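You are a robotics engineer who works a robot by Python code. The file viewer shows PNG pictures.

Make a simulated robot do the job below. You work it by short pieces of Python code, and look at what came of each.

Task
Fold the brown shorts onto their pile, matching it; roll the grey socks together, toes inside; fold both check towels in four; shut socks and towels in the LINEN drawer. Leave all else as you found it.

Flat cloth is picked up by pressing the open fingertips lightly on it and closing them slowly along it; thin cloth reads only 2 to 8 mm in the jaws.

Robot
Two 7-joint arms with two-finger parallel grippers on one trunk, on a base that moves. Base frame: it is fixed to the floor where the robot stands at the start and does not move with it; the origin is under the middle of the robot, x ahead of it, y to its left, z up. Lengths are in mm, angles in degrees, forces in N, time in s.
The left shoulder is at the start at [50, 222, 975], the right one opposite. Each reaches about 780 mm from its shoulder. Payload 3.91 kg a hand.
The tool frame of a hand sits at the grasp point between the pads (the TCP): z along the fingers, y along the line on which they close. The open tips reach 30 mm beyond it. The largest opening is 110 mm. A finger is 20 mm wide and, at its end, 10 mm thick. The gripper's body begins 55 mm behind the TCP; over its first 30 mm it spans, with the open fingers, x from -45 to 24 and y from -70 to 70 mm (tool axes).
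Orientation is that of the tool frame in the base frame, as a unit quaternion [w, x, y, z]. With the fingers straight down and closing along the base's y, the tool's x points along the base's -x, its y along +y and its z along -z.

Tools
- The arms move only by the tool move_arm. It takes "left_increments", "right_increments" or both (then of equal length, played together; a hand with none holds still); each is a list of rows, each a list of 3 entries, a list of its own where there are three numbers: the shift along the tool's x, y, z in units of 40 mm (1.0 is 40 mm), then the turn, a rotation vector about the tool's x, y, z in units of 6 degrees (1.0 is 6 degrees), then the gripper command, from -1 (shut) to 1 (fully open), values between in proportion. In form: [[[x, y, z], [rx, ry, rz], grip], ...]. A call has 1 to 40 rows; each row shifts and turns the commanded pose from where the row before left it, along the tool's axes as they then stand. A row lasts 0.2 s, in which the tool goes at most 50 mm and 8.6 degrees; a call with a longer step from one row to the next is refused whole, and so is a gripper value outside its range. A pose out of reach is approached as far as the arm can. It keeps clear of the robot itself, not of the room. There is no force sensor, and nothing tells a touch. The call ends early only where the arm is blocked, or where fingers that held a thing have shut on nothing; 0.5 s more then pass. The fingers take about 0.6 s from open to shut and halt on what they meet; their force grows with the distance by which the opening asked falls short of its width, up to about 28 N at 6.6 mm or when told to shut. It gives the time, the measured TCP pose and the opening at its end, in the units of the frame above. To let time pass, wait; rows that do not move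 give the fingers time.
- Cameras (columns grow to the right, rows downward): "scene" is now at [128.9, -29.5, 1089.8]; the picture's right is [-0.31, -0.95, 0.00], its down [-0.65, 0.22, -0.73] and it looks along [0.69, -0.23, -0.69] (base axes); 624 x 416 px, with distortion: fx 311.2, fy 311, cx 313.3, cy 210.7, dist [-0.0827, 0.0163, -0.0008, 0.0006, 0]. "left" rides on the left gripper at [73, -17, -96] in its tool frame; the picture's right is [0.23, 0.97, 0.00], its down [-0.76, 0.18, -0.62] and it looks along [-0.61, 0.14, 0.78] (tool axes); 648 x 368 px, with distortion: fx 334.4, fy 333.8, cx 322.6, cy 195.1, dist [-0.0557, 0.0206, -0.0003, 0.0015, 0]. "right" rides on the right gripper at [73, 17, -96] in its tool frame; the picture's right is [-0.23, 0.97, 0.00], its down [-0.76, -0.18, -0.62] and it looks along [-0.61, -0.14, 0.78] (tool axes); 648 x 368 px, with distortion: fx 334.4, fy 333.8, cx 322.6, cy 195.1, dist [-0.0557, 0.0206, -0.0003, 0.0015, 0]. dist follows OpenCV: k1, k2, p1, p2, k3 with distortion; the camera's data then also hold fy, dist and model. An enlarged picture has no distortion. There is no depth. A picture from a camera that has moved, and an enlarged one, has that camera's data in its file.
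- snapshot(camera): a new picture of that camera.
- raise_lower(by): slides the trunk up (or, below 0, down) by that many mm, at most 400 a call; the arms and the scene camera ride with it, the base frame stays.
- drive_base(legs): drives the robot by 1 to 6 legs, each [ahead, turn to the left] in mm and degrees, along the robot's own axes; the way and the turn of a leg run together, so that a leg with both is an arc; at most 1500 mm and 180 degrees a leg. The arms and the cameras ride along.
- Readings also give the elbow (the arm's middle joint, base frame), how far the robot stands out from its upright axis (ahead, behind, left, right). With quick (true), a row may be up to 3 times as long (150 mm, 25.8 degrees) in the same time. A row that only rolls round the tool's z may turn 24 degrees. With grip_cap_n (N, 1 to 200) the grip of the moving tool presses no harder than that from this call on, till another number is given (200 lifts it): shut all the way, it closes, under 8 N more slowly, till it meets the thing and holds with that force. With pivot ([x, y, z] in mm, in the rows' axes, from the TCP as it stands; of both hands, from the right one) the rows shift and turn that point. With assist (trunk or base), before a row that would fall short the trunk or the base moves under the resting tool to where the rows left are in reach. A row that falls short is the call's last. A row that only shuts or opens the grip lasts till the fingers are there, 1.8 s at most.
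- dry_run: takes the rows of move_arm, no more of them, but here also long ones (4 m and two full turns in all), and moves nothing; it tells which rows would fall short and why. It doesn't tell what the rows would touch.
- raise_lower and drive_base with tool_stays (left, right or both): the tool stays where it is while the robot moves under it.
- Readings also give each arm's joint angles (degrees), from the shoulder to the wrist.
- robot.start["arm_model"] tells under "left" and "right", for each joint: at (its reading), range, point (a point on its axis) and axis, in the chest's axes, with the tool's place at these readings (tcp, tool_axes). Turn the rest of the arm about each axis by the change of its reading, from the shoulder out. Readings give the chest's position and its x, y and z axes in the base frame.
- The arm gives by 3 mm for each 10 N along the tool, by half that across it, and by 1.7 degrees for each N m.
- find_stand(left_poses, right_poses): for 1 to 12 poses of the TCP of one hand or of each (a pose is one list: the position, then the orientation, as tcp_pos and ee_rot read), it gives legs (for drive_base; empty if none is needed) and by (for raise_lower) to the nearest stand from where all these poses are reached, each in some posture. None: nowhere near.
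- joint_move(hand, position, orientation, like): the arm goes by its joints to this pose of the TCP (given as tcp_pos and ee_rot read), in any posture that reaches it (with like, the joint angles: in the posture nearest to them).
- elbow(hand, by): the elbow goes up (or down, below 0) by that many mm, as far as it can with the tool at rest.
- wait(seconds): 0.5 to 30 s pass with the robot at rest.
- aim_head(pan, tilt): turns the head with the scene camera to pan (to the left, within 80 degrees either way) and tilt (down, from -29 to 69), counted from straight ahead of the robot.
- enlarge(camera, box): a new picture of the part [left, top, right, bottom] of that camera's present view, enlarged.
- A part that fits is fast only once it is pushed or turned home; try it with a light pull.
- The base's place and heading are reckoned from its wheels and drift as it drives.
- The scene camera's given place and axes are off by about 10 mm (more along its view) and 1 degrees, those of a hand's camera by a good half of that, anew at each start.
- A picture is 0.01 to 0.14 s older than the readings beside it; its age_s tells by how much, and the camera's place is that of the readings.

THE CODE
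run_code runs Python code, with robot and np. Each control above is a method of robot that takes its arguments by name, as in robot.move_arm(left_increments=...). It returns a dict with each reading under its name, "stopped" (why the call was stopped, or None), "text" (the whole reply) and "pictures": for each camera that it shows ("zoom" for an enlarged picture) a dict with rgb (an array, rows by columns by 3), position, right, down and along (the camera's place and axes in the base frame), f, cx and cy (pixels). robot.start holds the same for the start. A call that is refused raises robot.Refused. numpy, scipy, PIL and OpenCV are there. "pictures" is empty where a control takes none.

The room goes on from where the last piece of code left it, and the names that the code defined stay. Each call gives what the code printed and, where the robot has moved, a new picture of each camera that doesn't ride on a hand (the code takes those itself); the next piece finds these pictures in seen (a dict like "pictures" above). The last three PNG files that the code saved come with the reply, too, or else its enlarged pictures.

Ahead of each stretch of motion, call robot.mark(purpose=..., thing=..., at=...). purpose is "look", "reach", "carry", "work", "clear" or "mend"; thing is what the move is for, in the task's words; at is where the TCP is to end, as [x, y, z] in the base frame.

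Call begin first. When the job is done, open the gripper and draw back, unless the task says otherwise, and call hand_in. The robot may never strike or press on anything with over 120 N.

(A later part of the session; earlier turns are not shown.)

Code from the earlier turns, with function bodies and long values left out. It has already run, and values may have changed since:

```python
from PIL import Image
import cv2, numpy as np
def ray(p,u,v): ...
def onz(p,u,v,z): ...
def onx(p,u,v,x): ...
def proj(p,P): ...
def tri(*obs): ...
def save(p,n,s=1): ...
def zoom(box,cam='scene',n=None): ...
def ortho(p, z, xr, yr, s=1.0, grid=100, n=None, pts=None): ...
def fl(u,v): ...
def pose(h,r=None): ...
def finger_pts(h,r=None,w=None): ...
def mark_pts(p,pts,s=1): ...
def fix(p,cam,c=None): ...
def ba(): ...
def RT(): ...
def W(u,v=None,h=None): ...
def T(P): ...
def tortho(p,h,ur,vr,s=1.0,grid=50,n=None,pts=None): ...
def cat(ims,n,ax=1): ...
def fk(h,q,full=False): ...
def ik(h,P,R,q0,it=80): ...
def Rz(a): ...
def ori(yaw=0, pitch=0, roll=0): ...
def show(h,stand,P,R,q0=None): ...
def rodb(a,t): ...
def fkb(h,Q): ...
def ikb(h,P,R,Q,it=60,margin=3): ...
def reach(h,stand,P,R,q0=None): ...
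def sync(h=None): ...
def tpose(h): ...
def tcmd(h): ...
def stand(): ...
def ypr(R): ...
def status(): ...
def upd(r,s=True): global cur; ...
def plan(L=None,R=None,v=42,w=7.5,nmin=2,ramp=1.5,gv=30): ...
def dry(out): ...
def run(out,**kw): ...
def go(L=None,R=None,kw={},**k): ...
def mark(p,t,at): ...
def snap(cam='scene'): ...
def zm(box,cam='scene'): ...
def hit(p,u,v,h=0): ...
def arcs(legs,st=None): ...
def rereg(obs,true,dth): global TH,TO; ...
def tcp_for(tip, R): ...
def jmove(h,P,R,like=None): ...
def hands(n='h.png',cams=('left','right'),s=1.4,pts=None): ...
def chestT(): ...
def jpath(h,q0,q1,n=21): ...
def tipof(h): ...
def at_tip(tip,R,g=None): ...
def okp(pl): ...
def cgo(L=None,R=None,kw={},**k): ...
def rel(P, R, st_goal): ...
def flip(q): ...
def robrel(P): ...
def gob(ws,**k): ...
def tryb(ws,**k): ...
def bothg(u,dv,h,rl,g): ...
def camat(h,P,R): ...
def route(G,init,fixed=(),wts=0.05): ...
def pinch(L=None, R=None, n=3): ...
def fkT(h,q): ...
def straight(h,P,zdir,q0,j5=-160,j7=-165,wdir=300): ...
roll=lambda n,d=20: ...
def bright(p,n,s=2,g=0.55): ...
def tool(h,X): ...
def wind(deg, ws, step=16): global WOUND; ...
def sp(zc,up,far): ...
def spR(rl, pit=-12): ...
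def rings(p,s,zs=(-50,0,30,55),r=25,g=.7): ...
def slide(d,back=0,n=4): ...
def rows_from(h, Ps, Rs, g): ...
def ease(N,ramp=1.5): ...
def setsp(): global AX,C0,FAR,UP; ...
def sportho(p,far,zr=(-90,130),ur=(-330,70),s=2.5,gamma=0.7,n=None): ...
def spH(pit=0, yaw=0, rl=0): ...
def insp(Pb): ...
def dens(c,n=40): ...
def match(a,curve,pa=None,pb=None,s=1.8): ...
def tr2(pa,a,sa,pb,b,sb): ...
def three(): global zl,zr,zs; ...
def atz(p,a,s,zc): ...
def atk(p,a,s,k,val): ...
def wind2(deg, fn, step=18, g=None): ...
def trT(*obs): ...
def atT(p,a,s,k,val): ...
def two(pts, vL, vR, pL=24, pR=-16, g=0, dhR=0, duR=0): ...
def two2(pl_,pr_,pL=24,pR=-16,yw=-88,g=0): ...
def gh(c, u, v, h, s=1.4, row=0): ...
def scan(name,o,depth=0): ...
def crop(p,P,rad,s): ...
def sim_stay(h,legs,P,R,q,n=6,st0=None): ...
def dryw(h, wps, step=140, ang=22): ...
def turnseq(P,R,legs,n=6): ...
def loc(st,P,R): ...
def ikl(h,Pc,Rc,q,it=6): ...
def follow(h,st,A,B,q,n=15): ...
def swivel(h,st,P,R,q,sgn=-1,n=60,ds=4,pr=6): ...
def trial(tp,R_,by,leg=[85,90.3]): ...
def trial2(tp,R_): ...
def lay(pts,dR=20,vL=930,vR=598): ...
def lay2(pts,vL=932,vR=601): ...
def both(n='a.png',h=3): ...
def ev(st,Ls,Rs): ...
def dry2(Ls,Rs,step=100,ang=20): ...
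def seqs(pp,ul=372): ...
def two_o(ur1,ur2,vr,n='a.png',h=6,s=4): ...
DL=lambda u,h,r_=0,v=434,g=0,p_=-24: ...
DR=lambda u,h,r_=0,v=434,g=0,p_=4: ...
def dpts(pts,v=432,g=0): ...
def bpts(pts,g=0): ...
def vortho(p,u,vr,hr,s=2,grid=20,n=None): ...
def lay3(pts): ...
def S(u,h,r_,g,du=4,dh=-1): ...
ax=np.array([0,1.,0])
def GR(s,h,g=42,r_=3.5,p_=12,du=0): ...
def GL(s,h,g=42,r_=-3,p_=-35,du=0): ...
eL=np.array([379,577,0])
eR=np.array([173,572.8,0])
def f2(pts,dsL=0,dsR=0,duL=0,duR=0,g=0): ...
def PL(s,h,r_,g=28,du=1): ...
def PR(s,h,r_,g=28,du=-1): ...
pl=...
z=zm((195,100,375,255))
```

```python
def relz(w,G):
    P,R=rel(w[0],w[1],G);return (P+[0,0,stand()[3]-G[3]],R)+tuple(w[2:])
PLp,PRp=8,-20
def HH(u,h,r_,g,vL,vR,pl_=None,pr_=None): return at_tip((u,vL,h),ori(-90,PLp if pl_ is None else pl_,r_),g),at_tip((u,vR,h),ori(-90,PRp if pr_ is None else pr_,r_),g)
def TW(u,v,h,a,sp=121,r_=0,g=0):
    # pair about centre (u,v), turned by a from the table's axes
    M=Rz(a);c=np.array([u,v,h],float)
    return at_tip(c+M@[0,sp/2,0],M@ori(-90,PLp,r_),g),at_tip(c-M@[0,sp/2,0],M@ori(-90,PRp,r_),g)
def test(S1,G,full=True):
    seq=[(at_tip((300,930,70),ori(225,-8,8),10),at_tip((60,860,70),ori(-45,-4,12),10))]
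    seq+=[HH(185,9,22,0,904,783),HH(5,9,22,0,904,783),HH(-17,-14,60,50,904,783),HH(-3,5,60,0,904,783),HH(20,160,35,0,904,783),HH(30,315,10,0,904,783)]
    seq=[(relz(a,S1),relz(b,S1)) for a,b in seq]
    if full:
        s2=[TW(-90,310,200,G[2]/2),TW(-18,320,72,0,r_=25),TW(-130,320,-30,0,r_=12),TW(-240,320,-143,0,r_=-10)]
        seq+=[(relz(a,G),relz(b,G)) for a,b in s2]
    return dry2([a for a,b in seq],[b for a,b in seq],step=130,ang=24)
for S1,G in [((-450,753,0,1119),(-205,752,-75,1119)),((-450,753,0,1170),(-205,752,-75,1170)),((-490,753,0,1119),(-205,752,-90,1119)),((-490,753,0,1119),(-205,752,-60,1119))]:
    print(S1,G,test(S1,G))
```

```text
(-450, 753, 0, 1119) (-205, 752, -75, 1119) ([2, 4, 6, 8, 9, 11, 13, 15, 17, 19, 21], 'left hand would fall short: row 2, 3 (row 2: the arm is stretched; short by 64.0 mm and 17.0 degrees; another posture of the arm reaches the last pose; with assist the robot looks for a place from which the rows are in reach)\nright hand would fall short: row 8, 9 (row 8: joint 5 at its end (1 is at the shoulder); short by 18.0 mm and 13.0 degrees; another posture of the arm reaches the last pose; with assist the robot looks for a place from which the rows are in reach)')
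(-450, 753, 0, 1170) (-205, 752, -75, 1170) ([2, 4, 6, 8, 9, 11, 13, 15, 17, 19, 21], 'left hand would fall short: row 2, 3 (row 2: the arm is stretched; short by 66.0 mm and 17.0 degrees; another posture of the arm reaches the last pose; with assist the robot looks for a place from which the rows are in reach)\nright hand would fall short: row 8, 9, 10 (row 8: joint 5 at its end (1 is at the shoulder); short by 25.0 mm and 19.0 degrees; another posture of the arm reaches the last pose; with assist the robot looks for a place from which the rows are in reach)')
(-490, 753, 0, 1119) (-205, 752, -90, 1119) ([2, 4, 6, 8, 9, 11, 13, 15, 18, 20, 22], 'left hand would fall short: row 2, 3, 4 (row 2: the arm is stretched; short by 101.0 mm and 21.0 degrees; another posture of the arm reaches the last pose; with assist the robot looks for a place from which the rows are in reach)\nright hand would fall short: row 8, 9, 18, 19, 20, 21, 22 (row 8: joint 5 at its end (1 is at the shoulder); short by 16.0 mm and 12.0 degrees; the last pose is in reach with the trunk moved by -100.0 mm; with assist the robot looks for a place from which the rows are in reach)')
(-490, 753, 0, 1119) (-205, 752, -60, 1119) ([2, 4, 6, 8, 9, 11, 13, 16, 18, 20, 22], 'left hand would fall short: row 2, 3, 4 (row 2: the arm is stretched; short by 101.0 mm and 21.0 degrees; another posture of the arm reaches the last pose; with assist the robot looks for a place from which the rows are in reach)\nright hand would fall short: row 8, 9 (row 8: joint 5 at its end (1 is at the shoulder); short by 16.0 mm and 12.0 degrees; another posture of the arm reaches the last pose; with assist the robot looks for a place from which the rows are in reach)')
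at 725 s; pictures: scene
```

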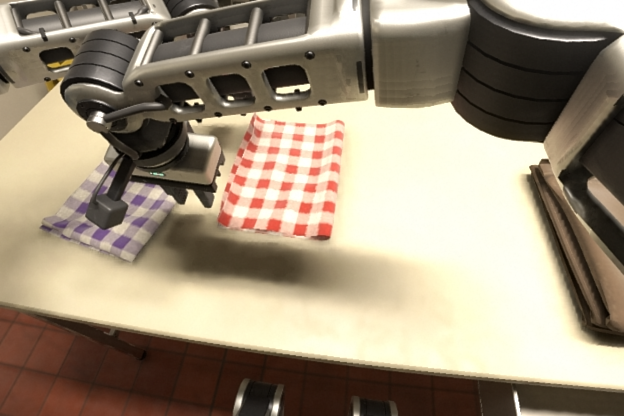

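```python
def test1(S1,rl=60,pl_=8,pr_=-20,vc=843.5):
    vL,vR=vc+60.5,vc-60.5
    seq=[(at_tip((150,930,70),ori(225,-8,8),10),at_tip((60,860,70),ori(-45,-4,12),10))]
    seq+=[HH(185,9,25,0,904,783,pl_,pr_),HH(5,9,25,0,vL,vR,pl_,pr_),HH(-17,-14,rl,50,vL,vR,pl_,pr_),HH(-3,5,rl,0,vL,vR,pl_,pr_),HH(20,160,35,0,vL,vR,pl_,pr_),HH(30,315,10,0,vL,vR,pl_,pr_)]
    seq=[(relz(a,S1),relz(b,S1)) for a,b in seq]
    i,t=dry2([a for a,b in seq],[b for a,b in seq],step=80,ang=15)
    import re
    return i,re.sub(r'; (another|the last|no clear|with assist)[^)]*\)',')',t).replace('\n',' | ').replace('(1 is at the shoulder)','')
for su in (-450,-500):
  for z in (1050,1119,1200):
    for pr_ in (-20,-32):
        print(su,z,pr_,test1((su,753,0,z),60,8,pr_))
```

```text
-450 1050 -20 ([4, 8, 11, 14, 15, 18, 21], 'every row is in reach')
-450 1050 -32 ([4, 8, 11, 14, 15, 18, 21], 'right hand would fall short: row 14, 15, 16 (row 14: joint 5 at its end ; short by 14.0 mm and 11.0 degrees)')
-450 1119 -20 ([4, 8, 11, 14, 15, 18, 21], 'right hand would fall short: row 14, 15, 16 (row 14: joint 5 at its end ; short by 18.0 mm and 13.0 degrees)')
-450 1119 -32 ([4, 8, 11, 14, 15, 18, 21], 'right hand would fall short: row 13, 14, 15, 16 (row 13: joint 5 at its end ; short by 6.0 mm and 4.0 degrees)')
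-450 1200 -20 ([4, 8, 11, 14, 15, 18, 21], 'right hand would fall short: row 13, 14, 15, 16 (row 13: joint 5 at its end ; short by 13.0 mm and 10.0 degrees)')
-450 1200 -32 ([4, 8, 11, 14, 15, 18, 21], 'right hand would fall short: row 13, 14, 15, 16, 17 (row 13: joint 5 at its end ; short by 9.0 mm and 7.0 degrees)')
-500 1050 -20 ([4, 8, 11, 14, 15, 18, 21], 'right hand would fall short: row 14, 15 (row 14: joint 5 at its end ; short by 7.0 mm and 5.0 degrees)')
-500 1050 -32 ([4, 8, 11, 14, 15, 18, 21], 'right hand would fall short: row 14, 15 (row 14: joint 5 at its end ; short by 9.0 mm and 7.0 degrees)')
-500 1119 -20 ([4, 8, 11, 14, 15, 18, 21], 'right hand would fall short: row 14, 15, 16 (row 14: joint 5 at its end ; short by 16.0 mm and 12.0 degrees)')
-500 1119 -32 ([4, 8, 11, 14, 15, 18, 21], 'right hand would fall short: row 14, 15, 16 (row 14: joint 5 at its end ; short by 14.0 mm and 11.0 degrees)')
-500 1200 -20 ([4, 8, 11, 14, 15, 18, 21], 'right hand would fall short: row 7, 8, 13, 14, 15, 16 (row 7: the arm is stretched; short by 26.0 mm and 8.0 degrees)')
-500 1200 -32 ([4, 8, 11, 14, 15, 18, 21], 'right hand would fall short: row 7, 8, 16, 17, 18, 19, 20, 21 (row 7: the arm is stretched; short by 28.0 mm and 8.0 degrees)')
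at 725 s; pictures: scene
```

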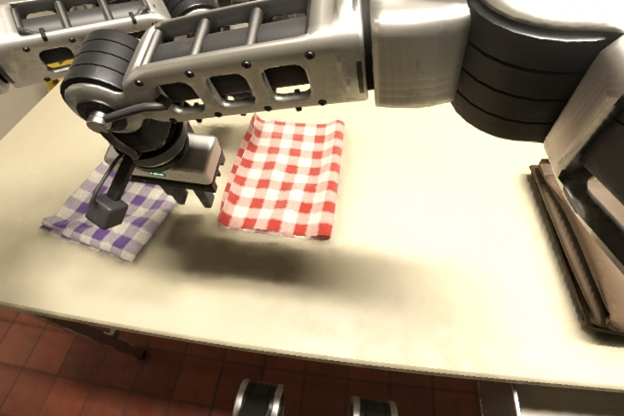

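```python
for S1,rl,pr_,vc in [((-450,753,0,1119),45,-20,843),((-450,753,0,1119),52,-20,843),((-450,753,0,1119),60,-10,843),((-450,753,0,1119),60,-20,790),((-450,753,0,1119),60,-20,740),((-450,753,0,1060),60,-15,843),((-450,753,0,1060),66,-15,843),((-450,753,0,1020),70,-15,843),
   ((-440,797,-20,1119),60,-20,843),((-440,797,-20,1060),60,-20,843),((-440,797,-20,1119),60,-20,790),((-440,775,-10,1060),60,-20,820)]:
    print(S1,rl,pr_,vc,test1(S1,rl,8,pr_,vc)[1])
```

```text
(-450, 753, 0, 1119) 45 -20 843 every row is in reach
(-450, 753, 0, 1119) 52 -20 843 right hand would fall short: row 13, 14 (row 13: joint 5 at its end ; short by 10.0 mm and 6.0 degrees)
(-450, 753, 0, 1119) 60 -10 843 every row is in reach
(-450, 753, 0, 1119) 60 -20 790 right hand would fall short: row 13, 14, 15, 16 (row 13: joint 5 at its end ; short by 6.0 mm and 4.0 degrees)
(-450, 753, 0, 1119) 60 -20 740 right hand would fall short: row 13, 14, 15, 16 (row 13: joint 5 at its end ; short by 6.0 mm and 4.0 degrees)
(-450, 753, 0, 1060) 60 -15 843 every row is in reach
(-450, 753, 0, 1060) 66 -15 843 every row is in reach
(-450, 753, 0, 1020) 70 -15 843 every row is in reach
(-440, 797, -20, 1119) 60 -20 843 left hand would fall short: row 17, 18, 19, 20, 21, 22 (row 17: joint 4 at its end ; short by 44.0 mm and 6.0 degrees) | right hand would fall short: row 5, 6, 9, 15, 16, 17 (row 5: joint 2 at its end ; short by 19.0 mm and 6.0 degrees)
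(-440, 797, -20, 1060) 60 -20 843 left hand would fall short: row 13, 14, 15, 16, 17, 18, 19 (row 13: joint 4 at its end ; short by 8.0 mm and 5.0 degrees) | right hand would fall short: row 4, 5, 6, 15, 16 (row 4: joint 2 at its end ; short by 5.0 mm and 1.0 degrees)
(-440, 797, -20, 1119) 60 -20 790 left hand would fall short: row 17, 18, 19, 20 (row 17: joint 4 at its end ; short by 9.0 mm and 1.0 degrees) | right hand would fall short: row 5, 6, 9, 15, 16, 17 (row 5: joint 2 at its end ; short by 19.0 mm and 6.0 degrees)
(-440, 775, -10, 1060) 60 -20 820 left hand would fall short: row 16, 17, 18, 19, 20 (row 16: joint 4 at its end ; short by 57.0 mm and 8.0 degrees) | right hand would fall short: row 14, 15 (row 14: joint 5 at its end ; short by 12.0 mm and 9.0 degrees)
at 725 s; pictures: scene
```

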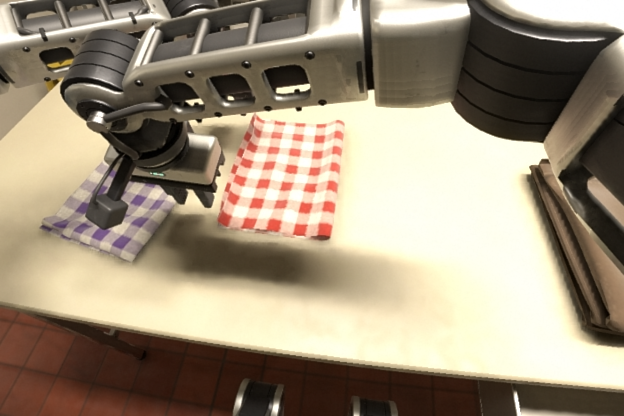

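```python
import re
def short(t): return re.sub(r'; (another|the last|no clear|with assist)[^)]*\)',')',t).replace('\n',' | ').replace('(1 is at the shoulder)','')
PLp,PRp=10,-12
def test(S1,G,rl=60):
    seq=[(at_tip((150,930,70),ori(225,-8,8),10),at_tip((60,860,70),ori(-45,-4,12),10))]
    seq+=[HH(185,9,25,0,904,783),HH(5,9,25,0,904,783),HH(-17,-14,rl,50,904,783),HH(-3,5,rl,0,904,783),HH(20,160,35,0,904,783),HH(30,315,10,0,904,783)]
    seq=[(relz(a,S1),relz(b,S1)) for a,b in seq]
    s2=[TW(-90,310,200,G[2]/2),TW(-18,312,72,0,r_=25),TW(-130,312,-30,0,r_=12),TW(-240,312,-143,0,r_=-10),TW(-240,312,-20,0,r_=0,g=30)]
    seq+=[(relz(a,G),relz(b,G)) for a,b in s2]
    i,t=dry2([a for a,b in seq],[b for a,b in seq],step=90,ang=16);return i,short(t)
for z in (1119,1080):
  for hd in (-65,-75,-90):
    for rl in (60,):
        print(z,hd,rl,test((-450,753,0,z),(-205,752,hd,z),rl))
print(test((-450,753,0,1119),(-205,752,-75,1119),66))
print(test((-470,753,0,1119),(-205,752,-75,1119),60))
print(test((-430,753,0,1119),(-205,752,-75,1119),60))
```

```text
1119 -65 60 ([3, 6, 8, 11, 12, 14, 16, 19, 22, 24, 26, 28], 'every row is in reach')
1119 -75 60 ([3, 6, 8, 11, 12, 14, 16, 19, 22, 24, 26, 28], 'every row is in reach')
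1119 -90 60 ([3, 6, 8, 11, 12, 14, 16, 19, 23, 25, 27, 29], 'right hand would fall short: row 23, 27 (row 23: joint 2 at its end ; short by 11.0 mm and 3.0 degrees)')
1080 -65 60 ([3, 6, 8, 11, 12, 14, 16, 19, 22, 24, 26, 28], 'every row is in reach')
1080 -75 60 ([3, 6, 8, 11, 12, 14, 16, 19, 22, 24, 26, 28], 'every row is in reach')
1080 -90 60 ([3, 6, 8, 11, 12, 14, 16, 19, 23, 25, 27, 29], 'right hand would fall short: row 23 (row 23: joint 2 at its end ; short by 11.0 mm and 3.0 degrees)')
([3, 6, 8, 11, 12, 14, 16, 19, 22, 24, 26, 28], 'every row is in reach')
([3, 6, 8, 11, 12, 14, 16, 19, 22, 24, 26, 28], 'every row is in reach')
([3, 6, 8, 11, 12, 14, 16, 19, 22, 24, 26, 28], 'every row is in reach')
at 725 s; pictures: scene
```

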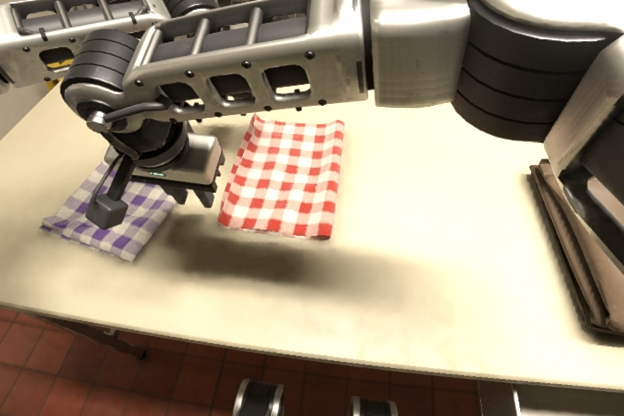

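```python
import os,glob
print(sorted([(os.path.basename(f_)) for f_ in glob.glob('*.png')]))
pics={}
for k,v in list(globals().items()):
    if isinstance(v,dict):
        if 'rgb' in v and 'position' in v: pics[k]=v
        else:
            for k2,v2 in v.items():
                if isinstance(v2,dict) and 'rgb' in v2 and 'position' in v2: pics[k+'.'+str(k2)]=v2
for k,v in pics.items():
    a=RT().T@np.array(v['along']);print(k,T(np.array(v['position'])).round(),'az %.0f el %.0f'%(np.degrees(np.arctan2(a[1],a[0])),np.degrees(np.arcsin(a[2]))),'f',round(v['f']))
```

```text
['a.png', 'all.png', 'b.png', 'c.png', 'h.png', 'left0.png', 'o.png', 'right0.png', 's.png', 's1.png', 's2.png', 'z.png', 'z2.png', 'z3.png']
Traceback (most recent call last):
  File "code278", line 8, in <module>
    for k2,v2 in v.items():
                 ~~~~~~~^^
RuntimeError: dictionary changed size during iteration
at 725 s; pictures: none, as the robot has not moved
```

```python
def allpics():
    out={}
    def visit(name,v,d):
        if isinstance(v,dict):
            if 'rgb' in v and 'position' in v: out[name]=v;return
            if d<2:
                for k2,v2 in list(v.items()): visit(name+'.'+str(k2),v2,d+1)
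        elif isinstance(v,(list,tuple)) and d<2 and len(v)<30:
            for i,v2 in enumerate(v): visit(name+'[%d]'%i,v2,d+1)
    for k,v in list(globals().items()):
        if k not in('pics','__builtins__'): visit(k,v,0)
    return out
pics=allpics()
for k,v in pics.items():
    a=RT().T@np.array(v['along']);print(k,T(np.array(v['position'])).round(),'az %.0f el %.0f'%(np.degrees(np.arctan2(a[1],a[0])),np.degrees(np.arcsin(a[2]))),'f',round(v['f']))
```

```text
702. 344.] az 10 el -52 f 311
v.H.left [ 287. 1154.  215.] az -115 el -21 f 334
v.H.right [274. 838. 374.] az -120 el -79 f 334
v.pl_ [ 371. 1056.  567.] az -72 el -14 f 334
v.S7 [-63. 702. 345.] az 10 el -52 f 311
v.S8 [-62. 702. 344.] az 10 el -52 f 311
v.S9 [-81. 616. 344.] az -28 el -52 f 311
v.S10 [-81. 616. 344.] az -28 el -52 f 311
v.S11 [-81. 615. 344.] az -28 el -52 f 311
v.zc [-66. 744. 401.] az -0 el -52 f 3124
v.HB.left [218. 849. 240.] az -101 el -41 f 334
v.HB.right [-25. 479. 251.] az 1 el -53 f 334
v.S12 [-112.  479.  344.] az 0 el -52 f 311
v.S13 [-112.  479.  345.] az 0 el -52 f 311
v.H0.right [ 394. 1155.  121.] az -115 el -51 f 334
v.S14 [-111.  480.  508.] az 0 el -52 f 311
v.S15 [-111.  480.  510.] az 0 el -52 f 311
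v.S16 [-112.  479.  509.] az 0 el -52 f 311
v.Ha.left [ 42. 515. 494.] az -81 el -44 f 334
v.Ha.right [ 73. 333. 495.] az -110 el -57 f 334
v.S17 [-112.  480.  409.] az 0 el -52 f 311
v.S18 [-112.  480.  409.] az 0 el -52 f 311
v.S19 [-112.  480.  409.] az 0 el -52 f 311
v.cl [ 43. 825. 239.] az -73 el -41 f 334
v.cr [ 74. 616. 251.] az -95 el -61 f 334
v.cl2 [ 28. 814. 127.] az -72 el -42 f 334
v.cl3 [ 41. 814. 207.] az -66 el -40 f 334
v.cr3 [ 73. 632. 218.] az -80 el -59 f 334
v.RT1 [-112.  480.  409.] az 0 el -52 f 1143
v.S20 [ -67. 1123.  409.] az -0 el -52 f 311
v.RT2 [ -67. 1123.  409.] az -0 el -52 f 1226
v.S21 [ -67. 1123.  408.] az -0 el -52 f 311
v.S22 [ -67. 1123.  408.] az -0 el -52 f 311
v.zd [-153.  628.  394.] az -62 el -55 f 456
v.S23 [ -67. 1123.  410.] az -0 el -52 f 311
v.S24 [ -53. 1099.  546.] az -12 el -32 f 311
v.Za [ -53. 1099.  544.] az -12 el -32 f 723
v.Zb [ -53. 1099.  548.] az -12 el -32 f 723
v.Zc [ 235. 1167.  122.] az -85 el 21 f 665
v.ps.left [397. 954. 196.] az -164 el -74 f 334
v.ps.right [ 74. 961. 145.] az -6 el -41 f 334
v.S25 [ -53. 1099.  547.] az -12 el -32 f 311
v.H1.left [ 288. 1153.  215.] az -115 el -21 f 334
v.H1.right [ 312. 1060.  245.] az -156 el -52 f 334
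v.S26 [ -53. 1099.  544.] az -12 el -32 f 311
v.z2 [-69. 754. 393.] az 7 el -55 f 1307
v.pr [160. 642. 383.] az -105 el -68 f 334
v.zr [314. 843. 199.] az -50 el -62 f 1329
v.zs [-153.  628.  394.] az -62 el -55 f 974
v.zl [ 353. 1023.  242.] az -99 el -43 f 2068
v.z3 [ 76. 642. 148.] az -10 el -40 f 1520
v.z4 [251. 878. 489.] az 109 el -31 f 716
v.z5 [ -53. 1099.  550.] az -12 el -32 f 701
v.z0 [ -65. 1105.  407.] az -11 el -48 f 578
v.PT [ -53. 1099.  547.] az -12 el -32 f 1294
v.SOCK [-110. 1038.  527.] az -55 el -42 f 1332
v.z1 [-44. 744. 571.] az -0 el -20 f 1055
v.PUR [ -80. 1067.  402.] az -22 el -50 f 632
v.zr0 [-197. 1083.  531.] az -55 el -40 f 1919
v.ps_ [-44. 744. 571.] az -0 el -20 f 311
v.pr1 [259. 786. 559.] az 24 el -40 f 334
v.pr2 [244. 791. 430.] az 24 el -40 f 334
v.pr3 [244. 791. 431.] az 24 el -40 f 334
v.pr4 [234. 792. 404.] az 24 el -40 f 334
v.pr5 [234. 792. 404.] az 24 el -40 f 334
v.pRed [-66. 744. 401.] az -0 el -52 f 311
v.zh [-153.  628.  394.] az -62 el -55 f 1423
v.pics.seen.scene [-83. 761. 395.] az 7 el -55 f 311
p [-69. 754. 393.] az 7 el -55 f 311
S0 [-456.  327.  270.] az -8 el -43 f 311
L0 [-281.  453.  158.] az 23 el -51 f 334
Z0 [-456.  327.  270.] az -8 el -43 f 532
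S2 [-471.  395.  522.] az 35 el -42 f 311
L1 [-280.  453.  408.] az 23 el -51 f 334
Z1 [-471.  395.  522.] az 35 el -42 f 658
Z2 [-471.  395.  522.] az 35 el -42 f 883
ZL [-471.  395.  522.] az 35 el -42 f 834
S3 [-487.  352.  486.] az 10 el -68 f 311
ZF.('left', 110) [-280.  453.  408.] az 23 el -51 f 1092
ZF.('left', 380) [-280.  453.  408.] az 23 el -51 f 1110
ZF.('right', 120) [-250.  112.  387.] az -3 el -51 f 1105
ZF.('right', 420) [-250.  112.  387.] az -3 el -51 f 1102
ZF.('scene', 130) [-487.  352.  486.] az 10 el -68 f 2721
ZF.('scene', 255) [-487.  352.  486.] az 10 el -68 f 2909
ZF.('scene', 510) [-487.  352.  486.] az 10 el -68 f 2753
ZF.('scene', 490) [-487.  352.  486.] az 10 el -68 f 2853
ims[0][0] [-44. 744. 571.] az -0 el -20 f 1045
ims[0][1] [343. 586. 394.] az 102 el -37 f 334
ims[1][0] [-44. 744. 571.] az -0 el -20 f 1045
ims[1][1] [343. 586. 394.] az 102 el -37 f 334
ims[2][0] [-44. 744. 571.] az -0 el -20 f 1045
ims[2][1] [343. 586. 394.] az 102 el -37 f 334
KN[0][1] [-280.  453.  408.] az 23 el -51 f 1092
KN[1][1] [-280.  453.  408.] az 23 el -51 f 1092
KN[2][1] [-280.  453.  408.] az 23 el -51 f 1110
KN[3][1] [-280.  453.  408.] az 23 el -51 f 1110
KN[4][1] [-250.  112.  387.] az -3 el -51 f 1105
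KN[5][1] [-250.  112.  387.] az -3 el -51 f 1105
KN[6][1] [-250.  112.  387.] az -3 el -51 f 1102
KN[7][1] [-250.  112.  387.] az -3 el -51 f 1102
KN[8][1] [-487.  352.  486.] az 10 el -68 f 2721
KN[9][1] [-487.  352.  486.] az 10 el -68 f 2721
KN[10][1] [-487.  352.  486.] az 10 el -68 f 2909
KN[11][1] [-487.  352.  486.] az 10 el -68 f 2753
KN[12][1] [-471.  395.  522.] az 35 el -42 f 834
KN[13][1] [-471.  395.  522.] az 35 el -42 f 834
KN[14][1] [-471.  395.  522.] az 35 el -42 f 658
S4 [-62. 679. 504.] az 0 el -52 f 311
S5 [-62. 702. 344.] az 10 el -52 f 311
S6 [-62. 702. 344.] az 10 el -52 f 311
H.left [ 287. 1154.  215.] az -115 el -21 f 334
H.right [274. 838. 374.] az -120 el -79 f 334
pl_ [ 371. 1056.  567.] az -72 el -14 f 334
S7 [-63. 702. 345.] az 10 el -52 f 311
S8 [-62. 702. 344.] az 10 el -52 f 311
S9 [-81. 616. 344.] az -28 el -52 f 311
S10 [-81. 616. 344.] az -28 el -52 f 311
S11 [-81. 615. 344.] az -28 el -52 f 311
zc [-66. 744. 401.] az -0 el -52 f 3124
HB.left [218. 849. 240.] az -101 el -41 f 334
HB.right [-25. 479. 251.] az 1 el -53 f 334
S12 [-112.  479.  344.] az 0 el -52 f 311
S13 [-112.  479.  345.] az 0 el -52 f 311
H0.right [ 394. 1155.  121.] az -115 el -51 f 334
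S14 [-111.  480.  508.] az 0 el -52 f 311
S15 [-111.  480.  510.] az 0 el -52 f 311
S16 [-112.  479.  509.] az 0 el -52 f 311
Ha.left [ 42. 515. 494.] az -81 el -44 f 334
Ha.right [ 73. 333. 495.] az -110 el -57 f 334
S17 [-112.  480.  409.] az 0 el -52 f 311
S18 [-112.  480.  409.] az 0 el -52 f 311
S19 [-112.  480.  409.] az 0 el -52 f 311
cl [ 43. 825. 239.] az -73 el -41 f 334
cr [ 74. 616. 251.] az -95 el -61 f 334
cl2 [ 28. 814. 127.] az -72 el -42 f 334
cl3 [ 41. 814. 207.] az -66 el -40 f 334
cr3 [ 73. 632. 218.] az -80 el -59 f 334
obs[0][0] [ 43. 825. 239.] az -73 el -41 f 334
obs[1][0] [ 41. 814. 207.] az -66 el -40 f 334
RT1 [-112.  480.  409.] az 0 el -52 f 1143
S20 [ -67. 1123.  409.] az -0 el -52 f 311
RT2 [ -67. 1123.  409.] az -0 el -52 f 1226
S21 [ -67. 1123.  408.] az -0 el -52 f 311
S22 [ -67. 1123.  408.] az -0 el -52 f 311
zd [-153.  628.  394.] az -62 el -55 f 456
S23 [ -67. 1123.  410.] az -0 el -52 f 311
S24 [ -53. 1099.  546.] az -12 el -32 f 311
Za [ -53. 1099.  544.] az -12 el -32 f 723
Zb [ -53. 1099.  548.] az -12 el -32 f 723
Zc [ 235. 1167.  122.] az -85 el 21 f 665
ps.left [397. 954. 196.] az -164 el -74 f 334
ps.right [ 74. 961. 145.] az -6 el -41 f 334
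S25 [ -53. 1099.  547.] az -12 el -32 f 311
H1.left [ 288. 1153.  215.] az -115 el -21 f 334
H1.right [ 312. 1060.  245.] az -156 el -52 f 334
S26 [ -53. 1099.  544.] az -12 el -32 f 311
z2 [-69. 754. 393.] az 7 el -55 f 1307
pr [160. 642. 383.] az -105 el -68 f 334
zr [314. 843. 199.] az -50 el -62 f 1329
zs [-153.  628.  394.] az -62 el -55 f 974
zl [ 353. 1023.  242.] az -99 el -43 f 2068
z3 [ 76. 642. 148.] az -10 el -40 f 1520
z4 [251. 878. 489.] az 109 el -31 f 716
z5 [ -53. 1099.  550.] az -12 el -32 f 701
z0 [ -65. 1105.  407.] az -11 el -48 f 578
PT [ -53. 1099.  547.] az -12 el -32 f 1294
SOCK [-110. 1038.  527.] az -55 el -42 f 1332
z1 [-44. 744. 571.] az -0 el -20 f 1055
PUR [ -80. 1067.  402.] az -22 el -50 f 632
zr0 [-197. 1083.  531.] az -55 el -40 f 1919
ps_ [-44. 744. 571.] az -0 el -20 f 311
pr1 [259. 786. 559.] az 24 el -40 f 334
pr2 [244. 791. 430.] az 24 el -40 f 334
pr3 [244. 791. 431.] az 24 el -40 f 334
pr4 [234. 792. 404.] az 24 el -40 f 334
pr5 [234. 792. 404.] az 24 el -40 f 334
pRed [-66. 744. 401.] az -0 el -52 f 311
zh [-153.  628.  394.] az -62 el -55 f 1423
v2 [-83. 761. 395.] az 7 el -55 f 311
at 725 s; pictures: none, as the robot has not moved
```

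```python
ims=[np.array(Image.fromarray(pics[k]['rgb'])) for k in ('H1.left','H1.right','H0.right','HB.left')]
im=Image.new('RGB',(1296,736))
for i,a in enumerate(ims): im.paste(Image.fromarray(a[::-1,::-1]),(648*(i%2),368*(i//2)))
im.save('a.png')
o=[tortho(pics[k],-820,(-1800,400),(-800,2000),0.25,200) for k in ('H1.left','H1.right','S2','zd')]
im=Image.new('RGB',(o[0].width*2,o[0].height*2))
for i,a in enumerate(o): im.paste(a,(a.width*(i%2),a.height*(i//2)))
im.save('o.png')
Image.open('all.png').save('b.png')
```

```text
at 725 s; pictures: a.png, o.png, b.png
```

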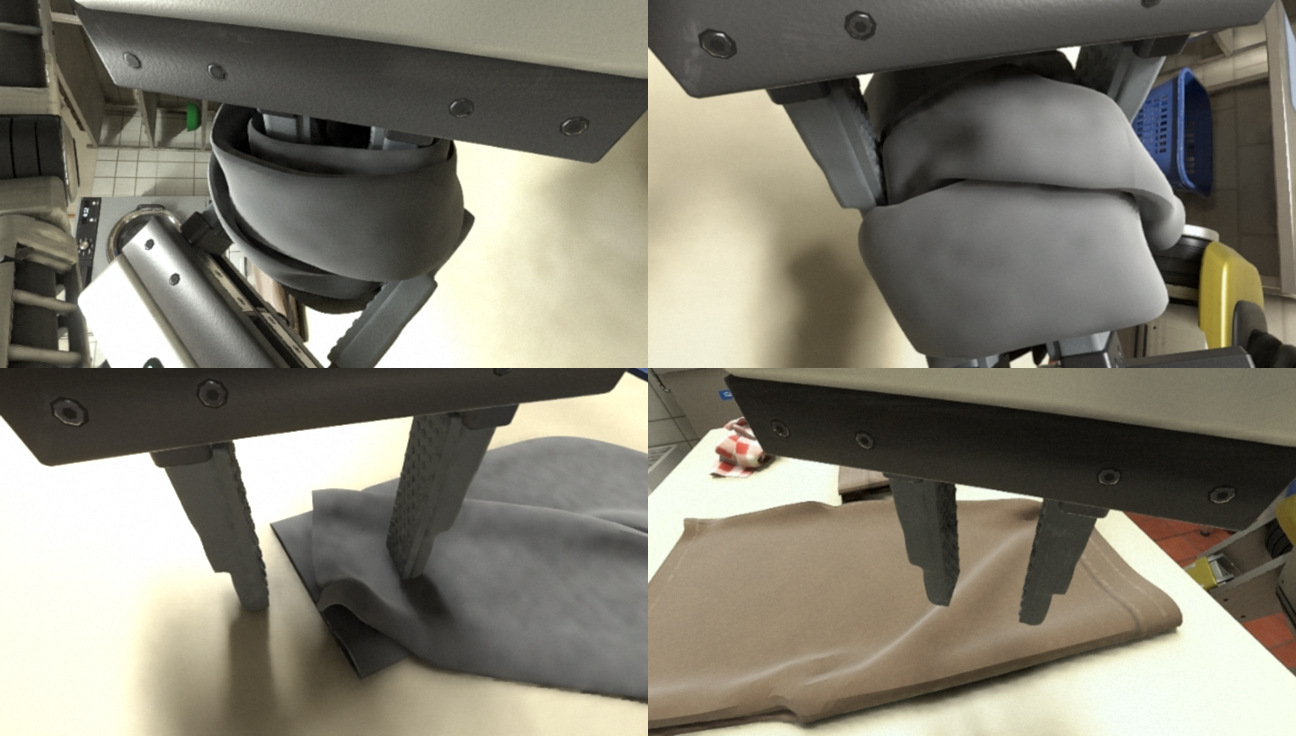

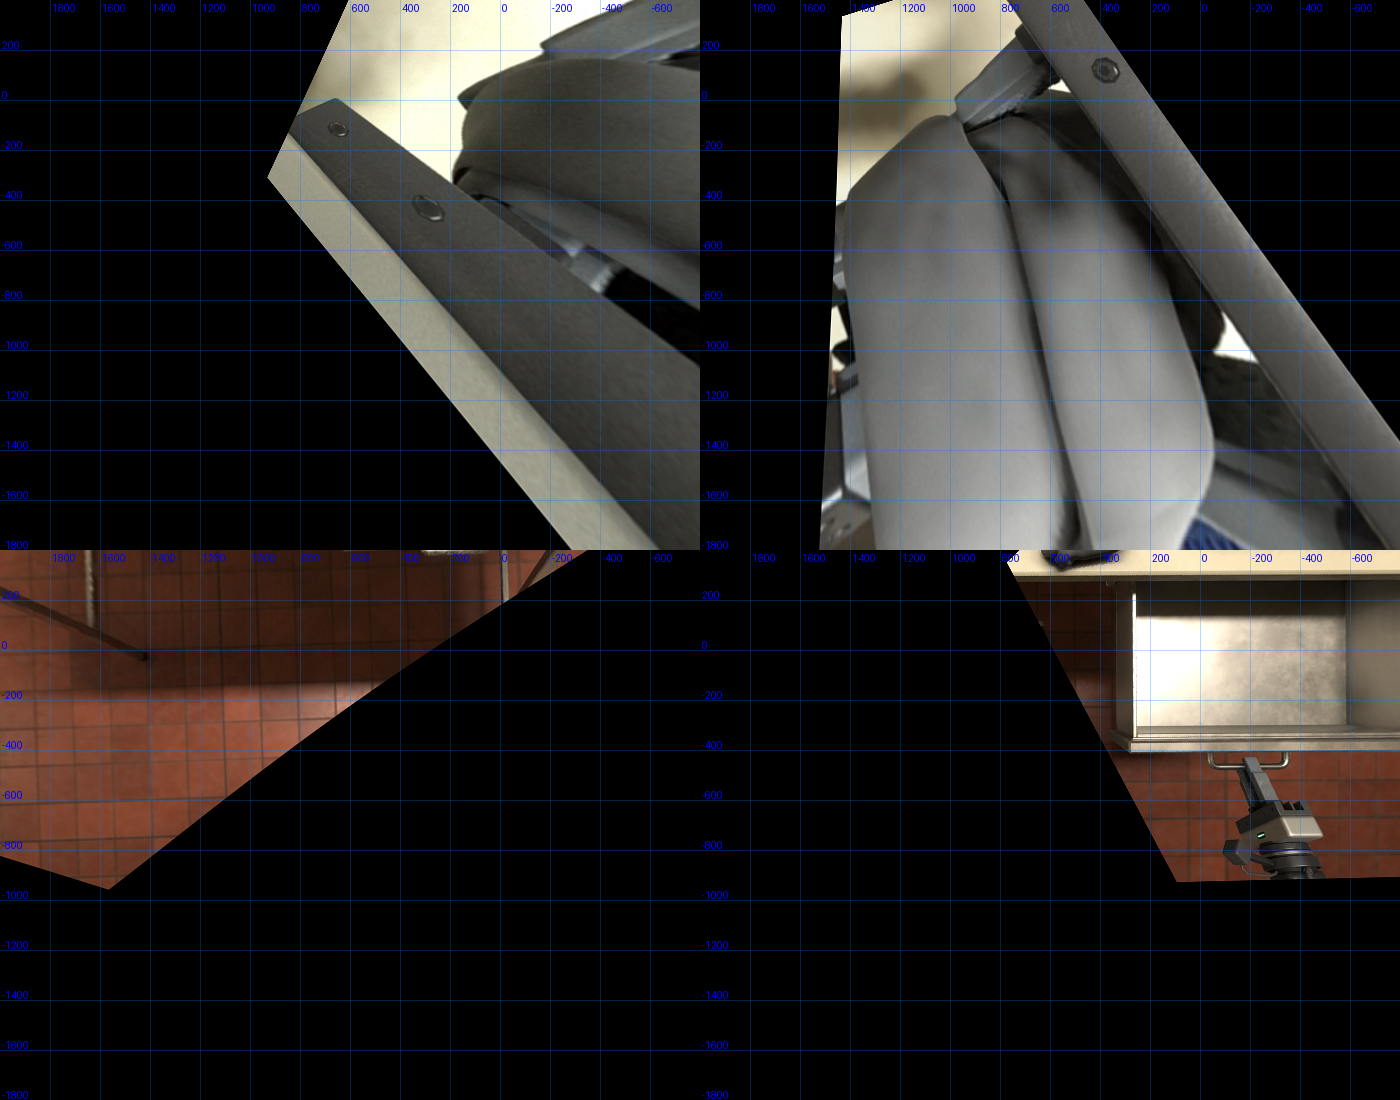

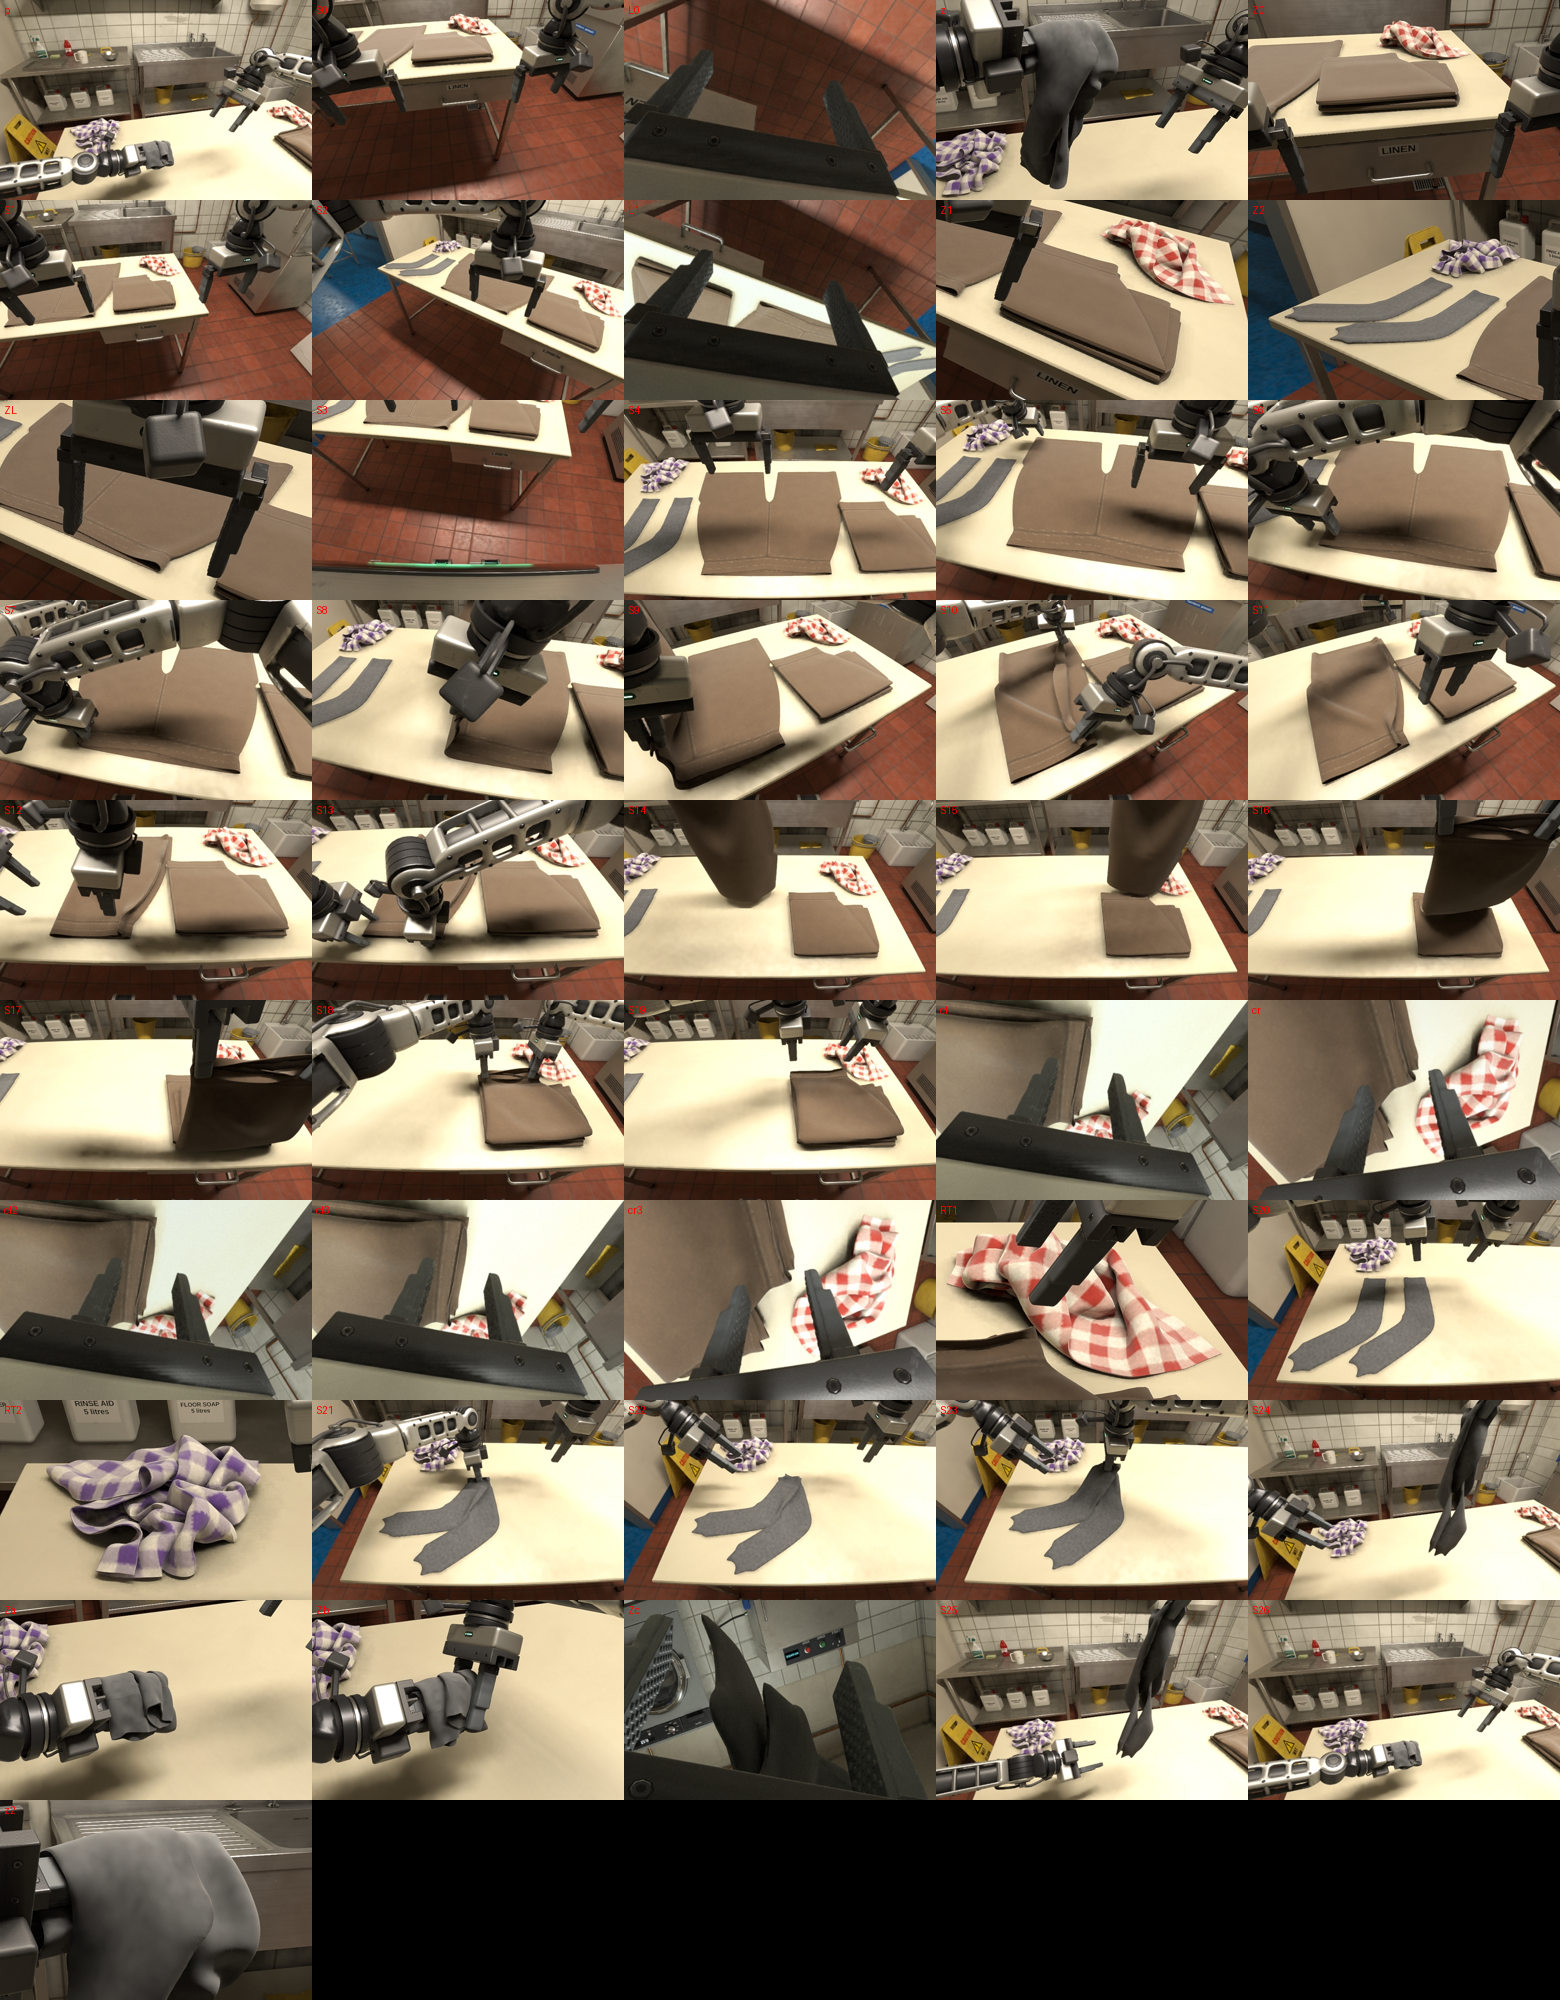

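```python
mark('reach','red check towel',(185,843,40))
r=robot.drive_base(legs=[[-225,1.3]]);upd(r,True);status()
p=snap('scene');save(p,'a.png',2)
tortho(p,0,(-60,440),(400,1300),1.3,50,n='o.png')
```

```text
t 726.6 stand [-433.9, 753.4, 0.1, 1118.7] stopped: None
  left [131.88 965.65  68.4 ] ypr [-178.5   -23.79   -4.19] w 28.1 cmd-meas [0. 0. 0.] q [  83.   40.  -91.   89.   63.  -74. -126.] el [-146.77 1154.11  269.  ]
  right [-70.53 957.12  71.7 ] ypr [ 1.77 11.91  4.  ] w 27.7 cmd-meas [0. 0. 0.] q [  94.  -22. -102.   72.  -95.   75.  -86.] el [-114.23  659.    312.  ]
at 727 s; pictures: scene, a.png, o.png
```

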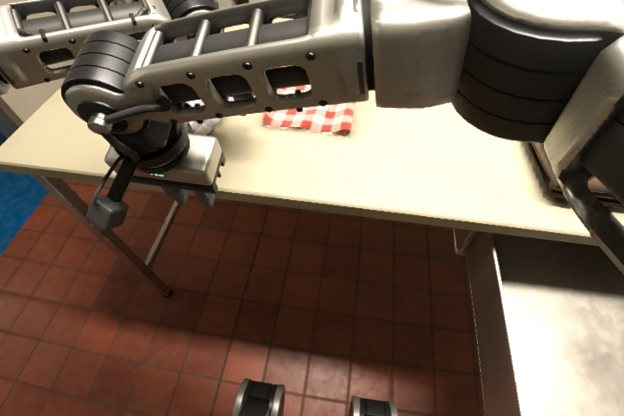

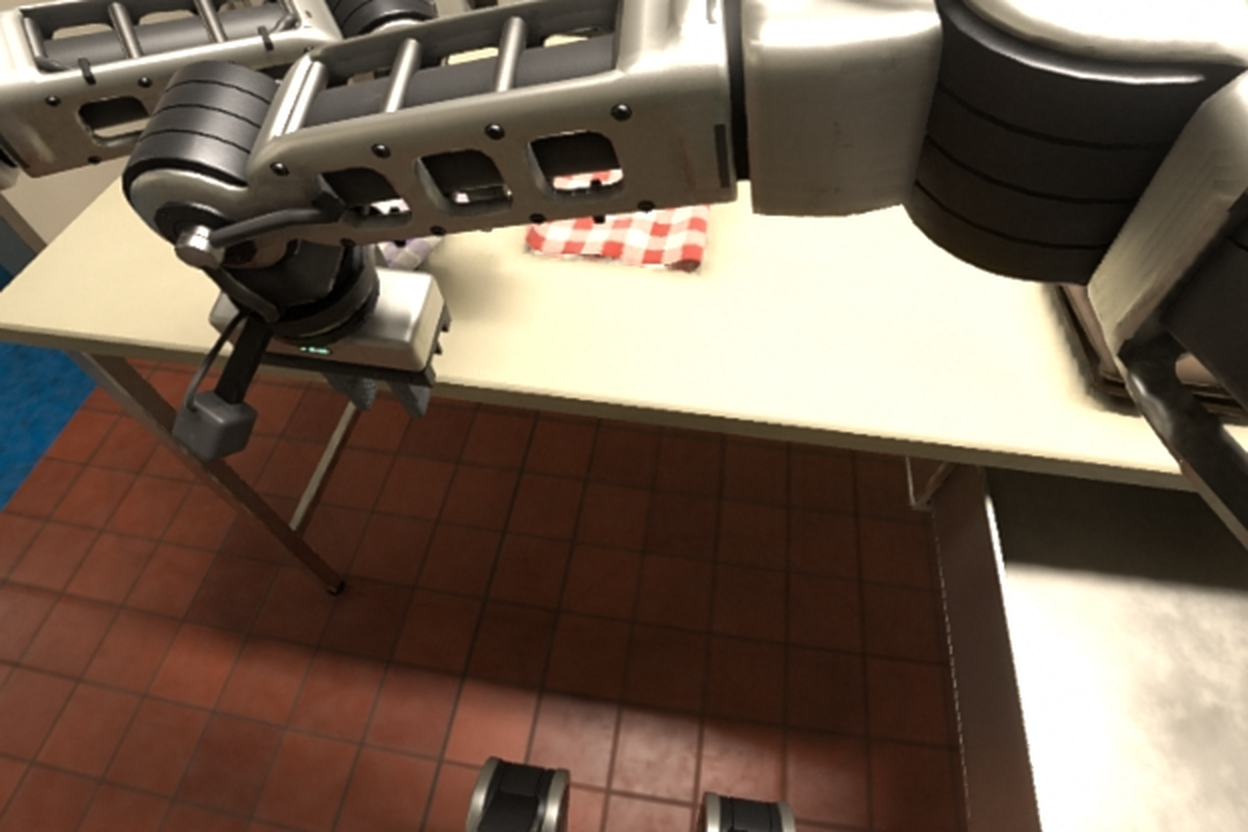

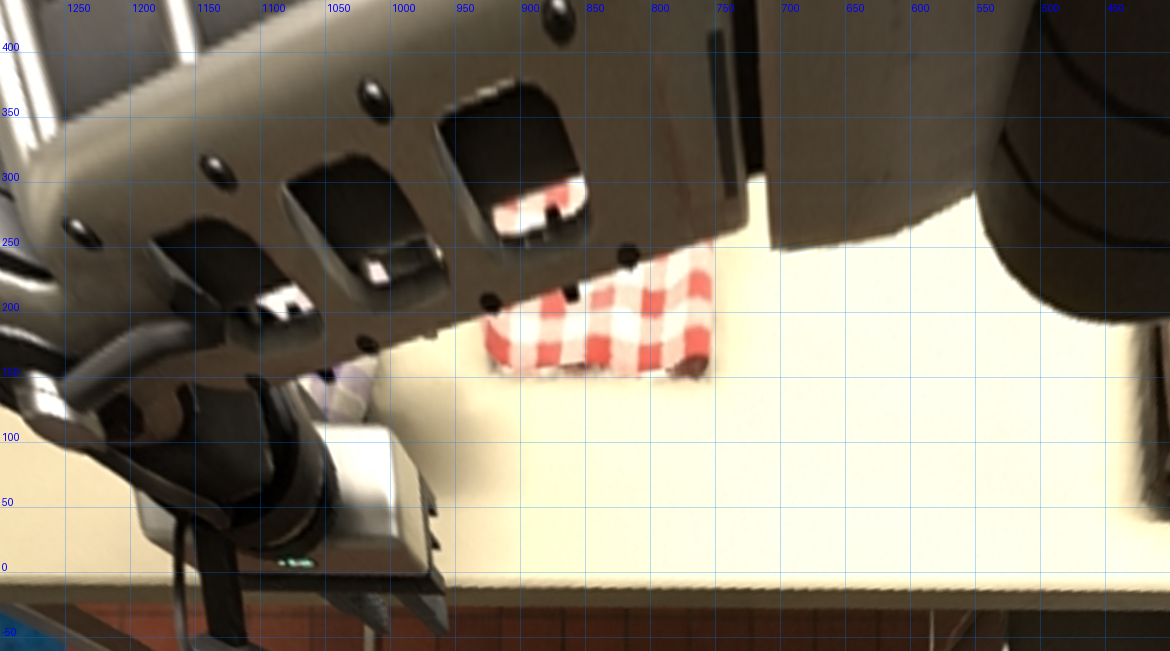

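```python
vL,vR=904,783
a,b=HH(198,36,25,3,vL,vR)
Lw=[at_tip((165,945,62),ori(225,-8,10),16),a]
Rw=[at_tip((60,835,66),ori(-45,-2,12),16),b]
ex=[HH(198,10,25,3,vL,vR),HH(15,10,25,3,vL,vR),HH(-17,-14,60,50,vL,vR),HH(-3,5,60,0,vL,vR)]
print(short(dry(plan(L=Lw+[x for x,y in ex],R=Rw+[y for x,y in ex],v=45,w=8))['text']))
pl=plan(L=Lw,R=Rw,v=36)
if okp(pl):
    run(pl);status()
    p=snap('scene');save(p,'a.png',2)
    ps=hands('h.png',s=1.5)
    a=tortho(ps['left'],0,(-60,260),(700,960),2.5,20);b=tortho(ps['right'],0,(-60,260),(640,900),2.5,20)
    im=Image.new('RGB',(a.width*2,a.height));im.paste(a,(0,0));im.paste(b,(a.width,0));im.save('o.png')
```

```text
every row is in reach
t 730.7 stand [-433.5, 753.4, -0.3, 1119.2] stopped: None
  left [184.65 909.23  62.7 ] ypr [-89.96  10.1   24.94] w 4.3 cmd-meas [ 0.87 -0.02  0.08] q [ 74.  31. -76.  72.  67. -66. -51.] el [-127.94 1111.78  232.  ]
  right [186.3  776.91  62.4 ] ypr [-89.67 -11.88  25.03] w 2.6 cmd-meas [-0.7  -0.15  0.2 ] q [  86.    4.  -98.   55. -102.   56.  -37.] el [-86.64 528.84 276.  ]
at 731 s; pictures: scene, a.png, h.png, o.png
```

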